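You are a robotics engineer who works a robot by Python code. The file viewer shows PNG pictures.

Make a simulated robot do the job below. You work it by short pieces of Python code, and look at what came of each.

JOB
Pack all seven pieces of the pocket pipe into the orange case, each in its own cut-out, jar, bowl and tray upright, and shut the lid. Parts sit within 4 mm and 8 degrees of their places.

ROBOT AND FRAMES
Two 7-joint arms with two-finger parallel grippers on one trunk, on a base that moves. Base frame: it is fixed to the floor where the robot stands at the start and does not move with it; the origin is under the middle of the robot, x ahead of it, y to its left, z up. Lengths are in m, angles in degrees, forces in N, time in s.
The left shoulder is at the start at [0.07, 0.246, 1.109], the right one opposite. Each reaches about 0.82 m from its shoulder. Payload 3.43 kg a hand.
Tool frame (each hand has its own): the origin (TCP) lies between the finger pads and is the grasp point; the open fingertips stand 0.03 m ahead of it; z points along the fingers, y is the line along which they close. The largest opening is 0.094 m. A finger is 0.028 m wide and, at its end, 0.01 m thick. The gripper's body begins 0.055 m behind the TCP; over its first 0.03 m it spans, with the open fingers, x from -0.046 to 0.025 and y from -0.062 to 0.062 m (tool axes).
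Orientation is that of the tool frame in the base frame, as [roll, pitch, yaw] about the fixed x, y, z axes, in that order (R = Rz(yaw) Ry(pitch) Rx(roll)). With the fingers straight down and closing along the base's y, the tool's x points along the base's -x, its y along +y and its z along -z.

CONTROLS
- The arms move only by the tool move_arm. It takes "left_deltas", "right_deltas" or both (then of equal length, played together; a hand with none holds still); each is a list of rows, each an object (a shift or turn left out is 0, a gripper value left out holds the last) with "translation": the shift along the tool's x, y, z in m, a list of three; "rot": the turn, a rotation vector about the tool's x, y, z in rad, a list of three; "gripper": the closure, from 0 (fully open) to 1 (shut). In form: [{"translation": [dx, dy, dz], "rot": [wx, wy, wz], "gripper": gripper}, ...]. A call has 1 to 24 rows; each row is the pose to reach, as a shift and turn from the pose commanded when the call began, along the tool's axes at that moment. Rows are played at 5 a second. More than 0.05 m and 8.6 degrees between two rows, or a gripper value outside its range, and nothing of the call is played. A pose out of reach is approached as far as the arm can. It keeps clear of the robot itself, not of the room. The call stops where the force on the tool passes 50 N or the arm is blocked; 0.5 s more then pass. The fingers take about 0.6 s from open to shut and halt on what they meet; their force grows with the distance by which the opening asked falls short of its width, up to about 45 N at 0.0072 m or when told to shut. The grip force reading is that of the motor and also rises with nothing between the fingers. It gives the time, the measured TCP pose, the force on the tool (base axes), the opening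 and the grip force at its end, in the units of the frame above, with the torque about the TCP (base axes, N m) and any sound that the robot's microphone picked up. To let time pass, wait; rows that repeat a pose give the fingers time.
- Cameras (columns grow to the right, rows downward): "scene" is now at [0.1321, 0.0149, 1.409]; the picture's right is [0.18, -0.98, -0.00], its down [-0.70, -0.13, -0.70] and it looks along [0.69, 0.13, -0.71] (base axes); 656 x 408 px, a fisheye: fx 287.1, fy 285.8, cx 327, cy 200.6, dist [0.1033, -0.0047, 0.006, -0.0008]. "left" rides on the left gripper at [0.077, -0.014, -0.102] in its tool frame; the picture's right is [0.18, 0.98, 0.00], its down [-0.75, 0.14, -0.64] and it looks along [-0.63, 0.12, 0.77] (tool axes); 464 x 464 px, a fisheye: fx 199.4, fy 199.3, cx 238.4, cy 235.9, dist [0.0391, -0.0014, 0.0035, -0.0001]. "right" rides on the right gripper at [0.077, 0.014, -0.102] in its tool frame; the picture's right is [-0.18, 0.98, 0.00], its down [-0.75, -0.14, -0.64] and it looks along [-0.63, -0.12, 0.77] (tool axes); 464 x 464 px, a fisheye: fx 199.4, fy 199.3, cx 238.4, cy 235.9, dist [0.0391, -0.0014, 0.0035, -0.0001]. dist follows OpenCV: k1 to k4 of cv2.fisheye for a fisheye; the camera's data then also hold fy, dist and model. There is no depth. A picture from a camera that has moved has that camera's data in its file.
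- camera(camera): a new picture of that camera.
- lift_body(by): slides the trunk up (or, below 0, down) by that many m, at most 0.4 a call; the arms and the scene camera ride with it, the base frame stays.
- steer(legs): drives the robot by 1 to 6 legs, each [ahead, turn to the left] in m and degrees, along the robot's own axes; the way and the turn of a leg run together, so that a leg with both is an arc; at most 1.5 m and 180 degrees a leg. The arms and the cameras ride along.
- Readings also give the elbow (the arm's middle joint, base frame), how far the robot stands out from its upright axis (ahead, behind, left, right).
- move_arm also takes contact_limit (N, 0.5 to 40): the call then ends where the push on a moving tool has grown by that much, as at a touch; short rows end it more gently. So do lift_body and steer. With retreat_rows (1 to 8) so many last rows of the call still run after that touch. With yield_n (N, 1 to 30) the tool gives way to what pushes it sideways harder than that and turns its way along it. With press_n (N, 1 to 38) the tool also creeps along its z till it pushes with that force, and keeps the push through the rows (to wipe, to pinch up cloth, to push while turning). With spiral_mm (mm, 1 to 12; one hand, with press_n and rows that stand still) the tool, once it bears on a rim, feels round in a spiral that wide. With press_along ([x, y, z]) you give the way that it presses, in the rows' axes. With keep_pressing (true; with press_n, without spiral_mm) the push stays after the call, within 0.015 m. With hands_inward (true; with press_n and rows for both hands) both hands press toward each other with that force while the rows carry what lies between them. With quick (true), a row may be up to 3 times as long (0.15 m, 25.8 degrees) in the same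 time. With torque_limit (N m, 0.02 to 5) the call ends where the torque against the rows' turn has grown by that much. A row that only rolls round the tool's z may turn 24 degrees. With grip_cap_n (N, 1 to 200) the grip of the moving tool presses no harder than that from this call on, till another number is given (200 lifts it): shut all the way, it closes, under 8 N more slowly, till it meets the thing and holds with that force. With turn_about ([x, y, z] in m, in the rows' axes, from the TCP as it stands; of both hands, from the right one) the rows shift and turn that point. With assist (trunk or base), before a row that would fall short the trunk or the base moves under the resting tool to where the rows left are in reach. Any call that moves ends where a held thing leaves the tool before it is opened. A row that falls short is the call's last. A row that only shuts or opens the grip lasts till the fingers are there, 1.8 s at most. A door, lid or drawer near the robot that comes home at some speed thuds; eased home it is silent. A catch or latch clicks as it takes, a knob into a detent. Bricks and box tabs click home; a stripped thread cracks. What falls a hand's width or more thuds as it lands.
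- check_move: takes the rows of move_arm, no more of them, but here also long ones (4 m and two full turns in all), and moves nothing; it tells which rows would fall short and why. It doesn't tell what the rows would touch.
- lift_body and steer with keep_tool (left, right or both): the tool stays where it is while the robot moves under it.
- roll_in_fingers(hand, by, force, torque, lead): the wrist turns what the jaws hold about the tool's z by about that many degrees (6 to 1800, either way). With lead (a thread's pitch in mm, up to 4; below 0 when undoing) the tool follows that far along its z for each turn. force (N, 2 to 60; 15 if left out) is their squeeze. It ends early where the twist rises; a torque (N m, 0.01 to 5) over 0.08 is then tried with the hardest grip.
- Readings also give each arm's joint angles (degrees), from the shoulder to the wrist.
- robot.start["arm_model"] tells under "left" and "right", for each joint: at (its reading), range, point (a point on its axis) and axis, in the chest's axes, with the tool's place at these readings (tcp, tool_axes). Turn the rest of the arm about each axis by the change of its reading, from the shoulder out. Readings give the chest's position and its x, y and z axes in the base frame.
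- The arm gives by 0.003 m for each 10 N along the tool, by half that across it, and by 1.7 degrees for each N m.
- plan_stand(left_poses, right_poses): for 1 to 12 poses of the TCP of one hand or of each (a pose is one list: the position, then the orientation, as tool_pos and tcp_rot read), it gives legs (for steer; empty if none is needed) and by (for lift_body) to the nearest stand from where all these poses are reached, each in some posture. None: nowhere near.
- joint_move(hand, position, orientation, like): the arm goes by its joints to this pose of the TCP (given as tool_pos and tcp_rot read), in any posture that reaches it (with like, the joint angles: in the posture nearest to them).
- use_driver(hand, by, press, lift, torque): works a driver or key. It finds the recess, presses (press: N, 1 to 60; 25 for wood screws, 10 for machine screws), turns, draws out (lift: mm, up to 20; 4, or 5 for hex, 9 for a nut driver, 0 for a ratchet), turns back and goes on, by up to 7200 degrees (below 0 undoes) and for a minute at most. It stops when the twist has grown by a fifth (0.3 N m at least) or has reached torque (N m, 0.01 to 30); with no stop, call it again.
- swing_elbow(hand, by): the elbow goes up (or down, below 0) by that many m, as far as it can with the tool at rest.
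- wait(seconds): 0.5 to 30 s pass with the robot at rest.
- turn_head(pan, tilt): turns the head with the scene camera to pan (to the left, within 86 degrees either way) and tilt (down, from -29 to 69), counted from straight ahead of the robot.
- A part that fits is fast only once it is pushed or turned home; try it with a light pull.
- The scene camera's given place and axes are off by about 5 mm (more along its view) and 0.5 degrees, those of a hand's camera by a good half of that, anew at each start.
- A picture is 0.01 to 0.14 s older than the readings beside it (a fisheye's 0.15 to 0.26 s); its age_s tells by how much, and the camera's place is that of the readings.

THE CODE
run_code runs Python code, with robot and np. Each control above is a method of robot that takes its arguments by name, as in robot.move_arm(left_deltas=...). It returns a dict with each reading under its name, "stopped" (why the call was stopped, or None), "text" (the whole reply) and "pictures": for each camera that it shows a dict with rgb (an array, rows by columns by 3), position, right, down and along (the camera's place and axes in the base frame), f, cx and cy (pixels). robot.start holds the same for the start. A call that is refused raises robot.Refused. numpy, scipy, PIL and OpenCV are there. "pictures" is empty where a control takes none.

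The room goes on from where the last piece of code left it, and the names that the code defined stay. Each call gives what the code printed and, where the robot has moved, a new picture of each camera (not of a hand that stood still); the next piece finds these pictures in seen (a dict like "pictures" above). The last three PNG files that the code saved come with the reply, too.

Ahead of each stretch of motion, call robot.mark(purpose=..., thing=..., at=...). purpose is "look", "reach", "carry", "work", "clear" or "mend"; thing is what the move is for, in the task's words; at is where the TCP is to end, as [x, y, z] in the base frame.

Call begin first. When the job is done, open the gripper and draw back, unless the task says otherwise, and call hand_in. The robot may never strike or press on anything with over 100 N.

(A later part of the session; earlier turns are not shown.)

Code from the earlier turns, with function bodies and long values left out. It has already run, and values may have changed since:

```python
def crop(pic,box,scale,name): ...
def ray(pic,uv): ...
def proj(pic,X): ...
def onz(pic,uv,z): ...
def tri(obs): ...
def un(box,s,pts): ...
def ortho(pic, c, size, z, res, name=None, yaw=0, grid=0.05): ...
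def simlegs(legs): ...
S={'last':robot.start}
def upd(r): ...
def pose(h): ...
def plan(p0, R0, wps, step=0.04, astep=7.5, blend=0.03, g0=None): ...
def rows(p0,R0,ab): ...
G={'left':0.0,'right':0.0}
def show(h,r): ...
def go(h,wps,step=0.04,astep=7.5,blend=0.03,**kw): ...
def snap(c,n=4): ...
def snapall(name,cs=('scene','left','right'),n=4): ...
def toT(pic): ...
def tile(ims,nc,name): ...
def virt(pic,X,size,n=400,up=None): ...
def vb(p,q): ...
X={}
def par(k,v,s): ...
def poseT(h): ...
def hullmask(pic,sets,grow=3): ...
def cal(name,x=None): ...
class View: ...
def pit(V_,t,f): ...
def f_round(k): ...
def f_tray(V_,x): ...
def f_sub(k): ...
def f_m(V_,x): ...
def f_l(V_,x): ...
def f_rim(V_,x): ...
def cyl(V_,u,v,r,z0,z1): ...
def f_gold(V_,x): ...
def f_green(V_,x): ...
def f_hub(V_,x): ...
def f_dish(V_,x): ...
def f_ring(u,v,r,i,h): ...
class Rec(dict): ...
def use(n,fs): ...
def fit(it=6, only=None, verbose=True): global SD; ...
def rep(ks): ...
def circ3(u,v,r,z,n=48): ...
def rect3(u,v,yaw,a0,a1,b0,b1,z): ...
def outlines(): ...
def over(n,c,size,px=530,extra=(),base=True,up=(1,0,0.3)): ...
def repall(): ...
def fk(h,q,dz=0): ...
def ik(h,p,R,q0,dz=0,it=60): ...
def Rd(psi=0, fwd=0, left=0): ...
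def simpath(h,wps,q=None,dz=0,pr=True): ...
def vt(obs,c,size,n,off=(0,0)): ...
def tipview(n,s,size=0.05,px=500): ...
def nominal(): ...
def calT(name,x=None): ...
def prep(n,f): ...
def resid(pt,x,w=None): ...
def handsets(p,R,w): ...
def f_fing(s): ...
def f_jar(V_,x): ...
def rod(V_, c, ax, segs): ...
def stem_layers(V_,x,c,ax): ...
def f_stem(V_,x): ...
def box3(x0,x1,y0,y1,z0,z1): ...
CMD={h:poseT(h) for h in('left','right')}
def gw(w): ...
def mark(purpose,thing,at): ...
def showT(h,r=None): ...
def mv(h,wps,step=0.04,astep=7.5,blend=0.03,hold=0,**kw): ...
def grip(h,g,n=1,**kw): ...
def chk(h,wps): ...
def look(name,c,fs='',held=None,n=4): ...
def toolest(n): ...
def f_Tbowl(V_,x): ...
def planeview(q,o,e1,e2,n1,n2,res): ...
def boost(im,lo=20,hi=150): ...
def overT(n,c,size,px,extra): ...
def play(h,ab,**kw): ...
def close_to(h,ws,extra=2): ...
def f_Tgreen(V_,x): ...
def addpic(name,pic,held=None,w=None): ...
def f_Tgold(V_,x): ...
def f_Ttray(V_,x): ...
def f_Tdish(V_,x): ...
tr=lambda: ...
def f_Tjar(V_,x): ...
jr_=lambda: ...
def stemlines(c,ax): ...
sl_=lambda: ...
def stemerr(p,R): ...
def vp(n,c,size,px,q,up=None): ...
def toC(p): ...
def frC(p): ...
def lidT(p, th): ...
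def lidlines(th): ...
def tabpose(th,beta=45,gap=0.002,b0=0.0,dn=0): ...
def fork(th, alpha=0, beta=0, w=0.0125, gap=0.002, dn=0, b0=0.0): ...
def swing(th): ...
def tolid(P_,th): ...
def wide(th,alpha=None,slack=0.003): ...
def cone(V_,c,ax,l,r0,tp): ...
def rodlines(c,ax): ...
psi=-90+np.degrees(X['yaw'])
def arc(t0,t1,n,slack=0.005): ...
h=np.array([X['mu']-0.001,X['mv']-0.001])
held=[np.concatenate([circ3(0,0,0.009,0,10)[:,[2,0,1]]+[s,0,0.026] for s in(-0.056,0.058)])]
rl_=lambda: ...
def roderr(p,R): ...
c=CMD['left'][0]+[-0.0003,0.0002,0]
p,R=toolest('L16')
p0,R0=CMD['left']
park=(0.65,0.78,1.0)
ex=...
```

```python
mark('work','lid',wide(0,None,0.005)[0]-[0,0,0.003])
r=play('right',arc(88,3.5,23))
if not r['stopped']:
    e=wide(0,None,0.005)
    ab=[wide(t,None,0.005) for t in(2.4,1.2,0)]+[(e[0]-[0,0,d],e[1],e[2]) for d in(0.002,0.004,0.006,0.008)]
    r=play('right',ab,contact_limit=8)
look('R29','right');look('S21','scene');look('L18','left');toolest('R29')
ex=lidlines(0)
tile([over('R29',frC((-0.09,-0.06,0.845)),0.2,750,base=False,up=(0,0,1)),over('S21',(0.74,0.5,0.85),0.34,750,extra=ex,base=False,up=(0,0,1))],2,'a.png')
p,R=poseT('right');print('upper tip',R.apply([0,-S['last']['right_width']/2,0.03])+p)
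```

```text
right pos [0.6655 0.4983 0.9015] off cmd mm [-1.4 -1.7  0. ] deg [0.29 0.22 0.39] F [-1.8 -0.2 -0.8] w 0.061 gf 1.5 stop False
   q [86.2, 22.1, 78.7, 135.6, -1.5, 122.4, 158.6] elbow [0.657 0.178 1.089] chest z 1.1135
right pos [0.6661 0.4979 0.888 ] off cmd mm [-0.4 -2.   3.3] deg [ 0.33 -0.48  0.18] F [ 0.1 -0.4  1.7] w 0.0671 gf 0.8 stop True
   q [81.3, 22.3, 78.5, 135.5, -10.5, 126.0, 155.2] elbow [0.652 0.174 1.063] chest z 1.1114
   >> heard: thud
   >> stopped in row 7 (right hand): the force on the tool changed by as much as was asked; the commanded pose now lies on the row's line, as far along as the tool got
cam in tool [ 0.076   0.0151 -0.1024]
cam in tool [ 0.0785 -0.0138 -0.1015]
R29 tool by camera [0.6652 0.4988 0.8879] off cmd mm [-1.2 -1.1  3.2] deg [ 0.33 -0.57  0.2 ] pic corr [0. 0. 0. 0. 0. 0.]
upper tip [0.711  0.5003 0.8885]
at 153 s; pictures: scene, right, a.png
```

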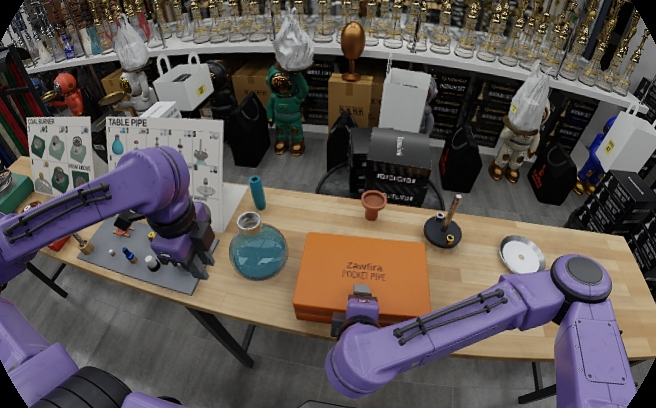

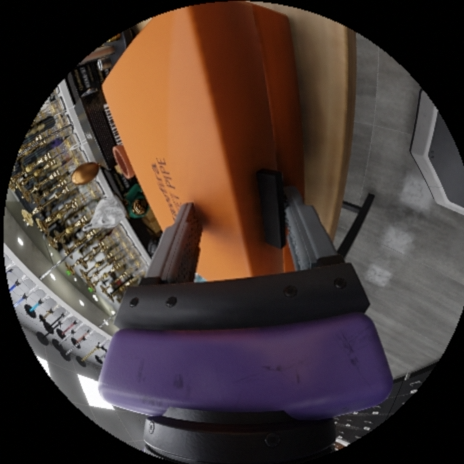

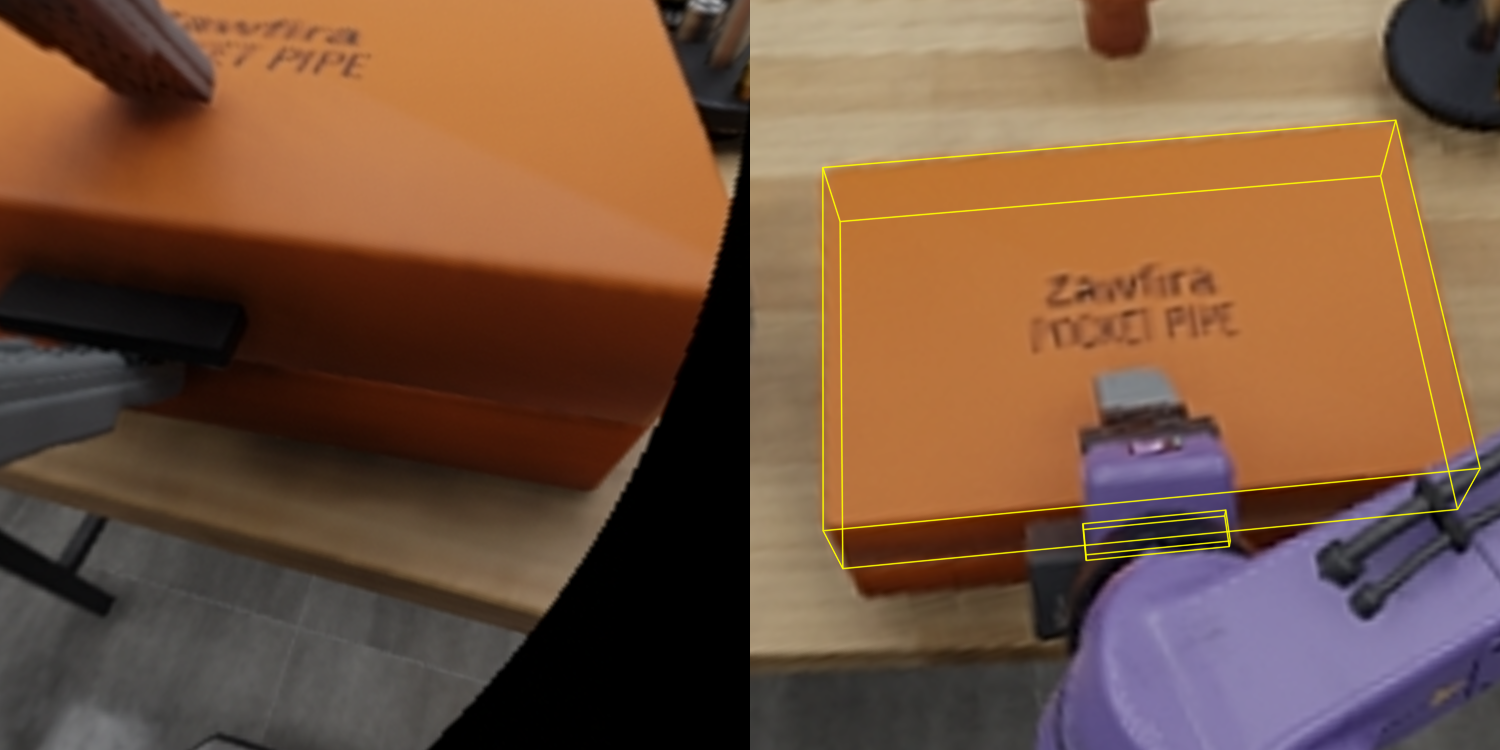

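```python
p0,R0=CMD['right'];p1=poseT('right')[0]+[0.0005,0.0015,0];p2=p1-R0.apply([0,0,0.028])
end=(0.64,0.27,1.02)
W=[(p2,R0,gw(0.088),0.015),(p2+[0,-0.01,0.06],Rd(93,25),0.0),(end,Rd(93))]
simpath('right',W);chk('right',W)
mark('clear','lid',end)
ab=[(p1,R0,gw(0.076)),(p1-R0.apply([0,0,0.003]),R0,gw(0.082))];ab+=plan(ab[-1][0],R0,W,0.04,blend=0.015,g0=gw(0.082))
gl=np.linspace(G['left'],0,len(ab))
r=upd(robot.move_arm(right_deltas=rows(p0,R0,ab),left_deltas=[{'gripper':float(g)} for g in gl]));CMD['right']=ab[-1][:2];showT('right',r);showT('left',r)
look('S22','scene',n=8)
ex=lidlines(0)
tile([over('S22',(0.74,0.5,0.85),0.34,750,base=False,up=(0,0,1)),over('S22',(0.74,0.5,0.85),0.34,750,extra=ex,base=False,up=(0,0,1))],2,'a.png')
tile([ortho(cal(n),(0.85,0.65),(1.6,0.55),0.805,0.001,grid=0) for n in('As','S22')],1,'b.png')
```

```text
[0.648 0.498 0.909] [ 84.  20.  80. 138.  -8. 131. 155.] err 0.000 elbow [0.66 0.19 1.08] wrist [0.52 0.49 1.05]
[0.648 0.488 0.969] [ 84.  24.  99. 134.  16. 135. 141.] err 0.000 elbow [0.65 0.17 1.09] wrist [0.57 0.49 1.14]
[0.64 0.27 1.02] [ 78.  73. 123. 138.  53. 136. 103.] err 0.000 elbow [ 0.49 -0.01  1.1 ] wrist [0.64 0.27 1.21]
every row is in reach
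right pos [0.6398 0.268  1.0235] off cmd mm [-0.2 -2.   3.5] deg [ 0.4  -0.08  0.1 ] F [-0.4 -0.4  0.4] w 0.092 gf 0.1 stop None
   q [81.4, 74.1, 120.5, 138.4, 55.5, 134.4, 103.2] elbow [ 0.482 -0.017  1.109] chest z 1.1117
left pos [0.6503 0.7807 1.0009] off cmd mm [0.3 0.7 0.9] deg [-0.1  -0.    0.04] F [ 0.8 -1.  -0.6] w 0.0939 gf 0.0 stop None
   q [143.3, 80.2, 51.8, 136.6, -35.6, -115.4, 4.8] elbow [0.429 1.034 1.16 ] chest z 1.1117
at 156 s; pictures: scene, right, left, a.png, b.png
```

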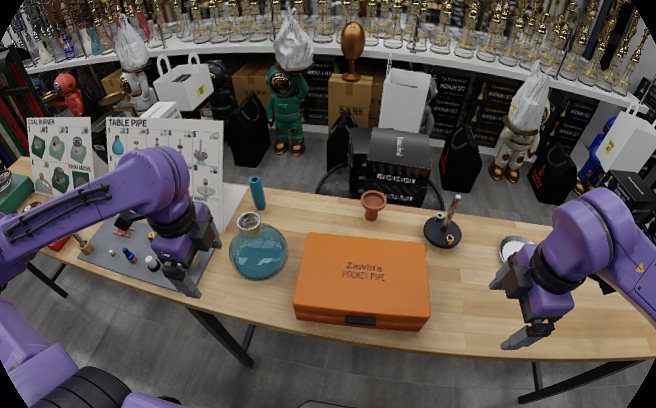

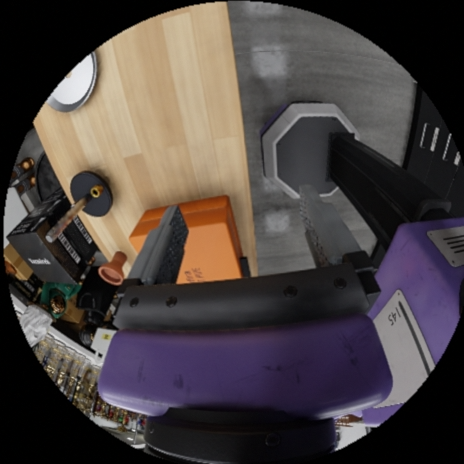

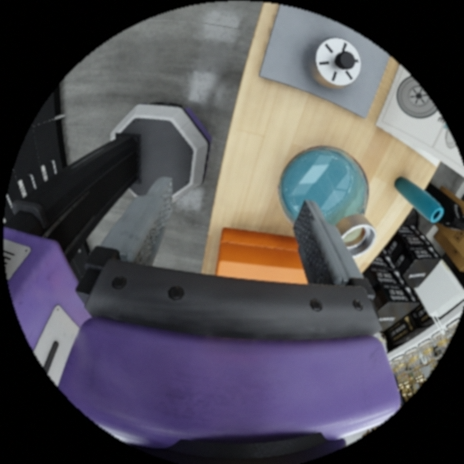

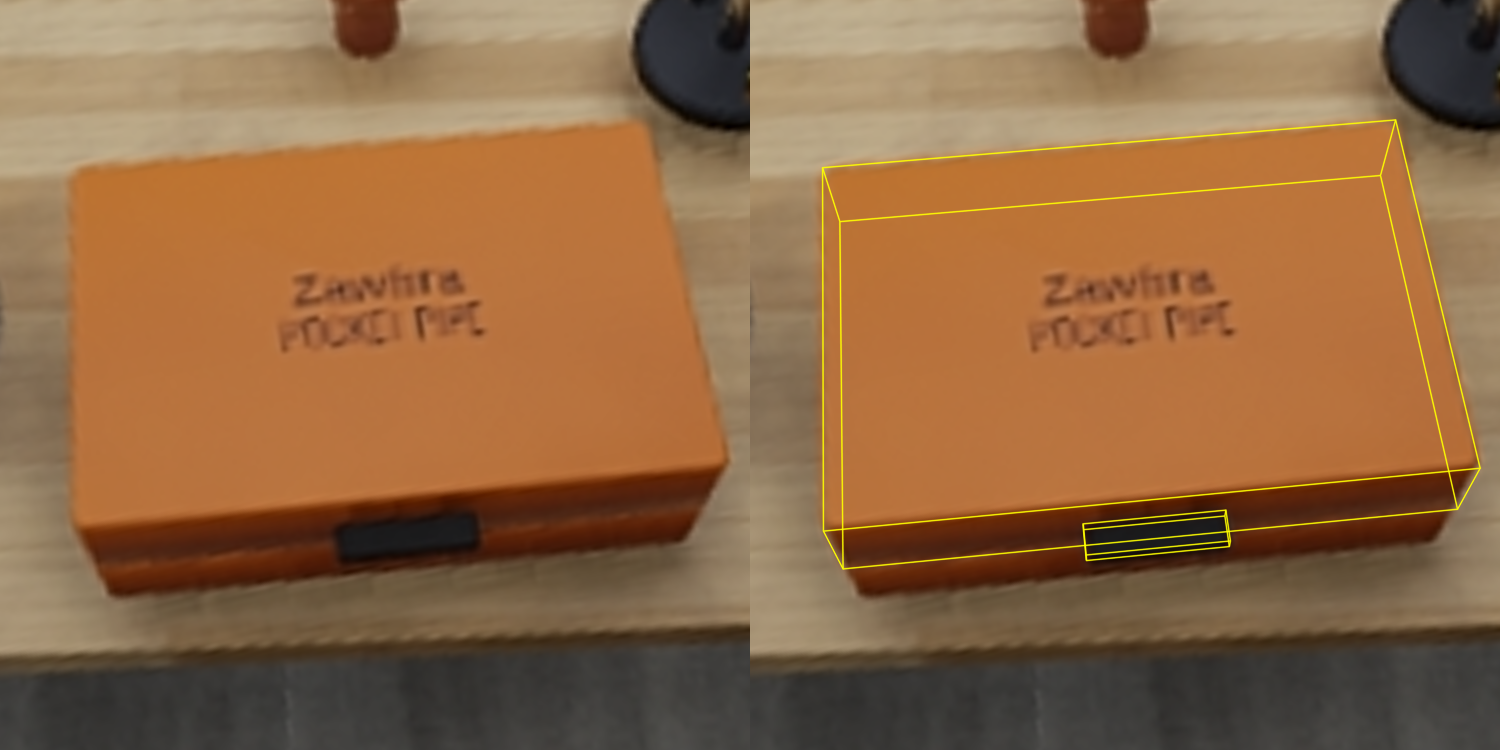

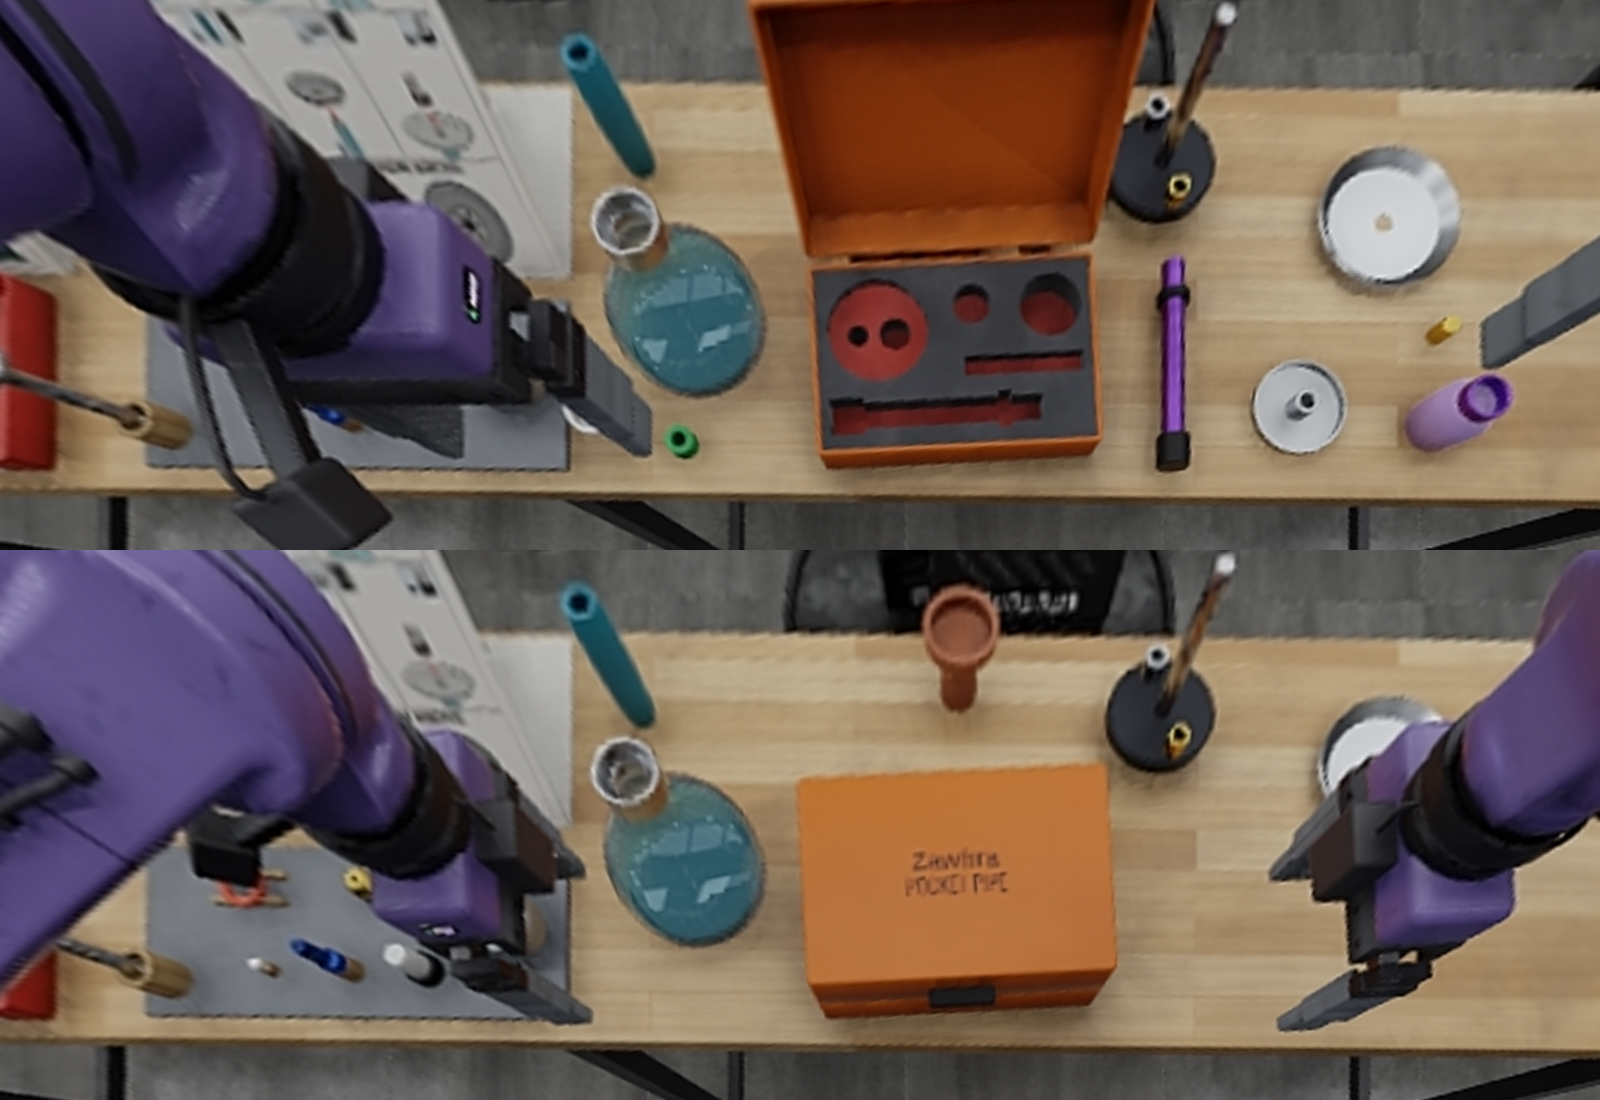

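Request:
hand_in()

```text
Handed in.
```

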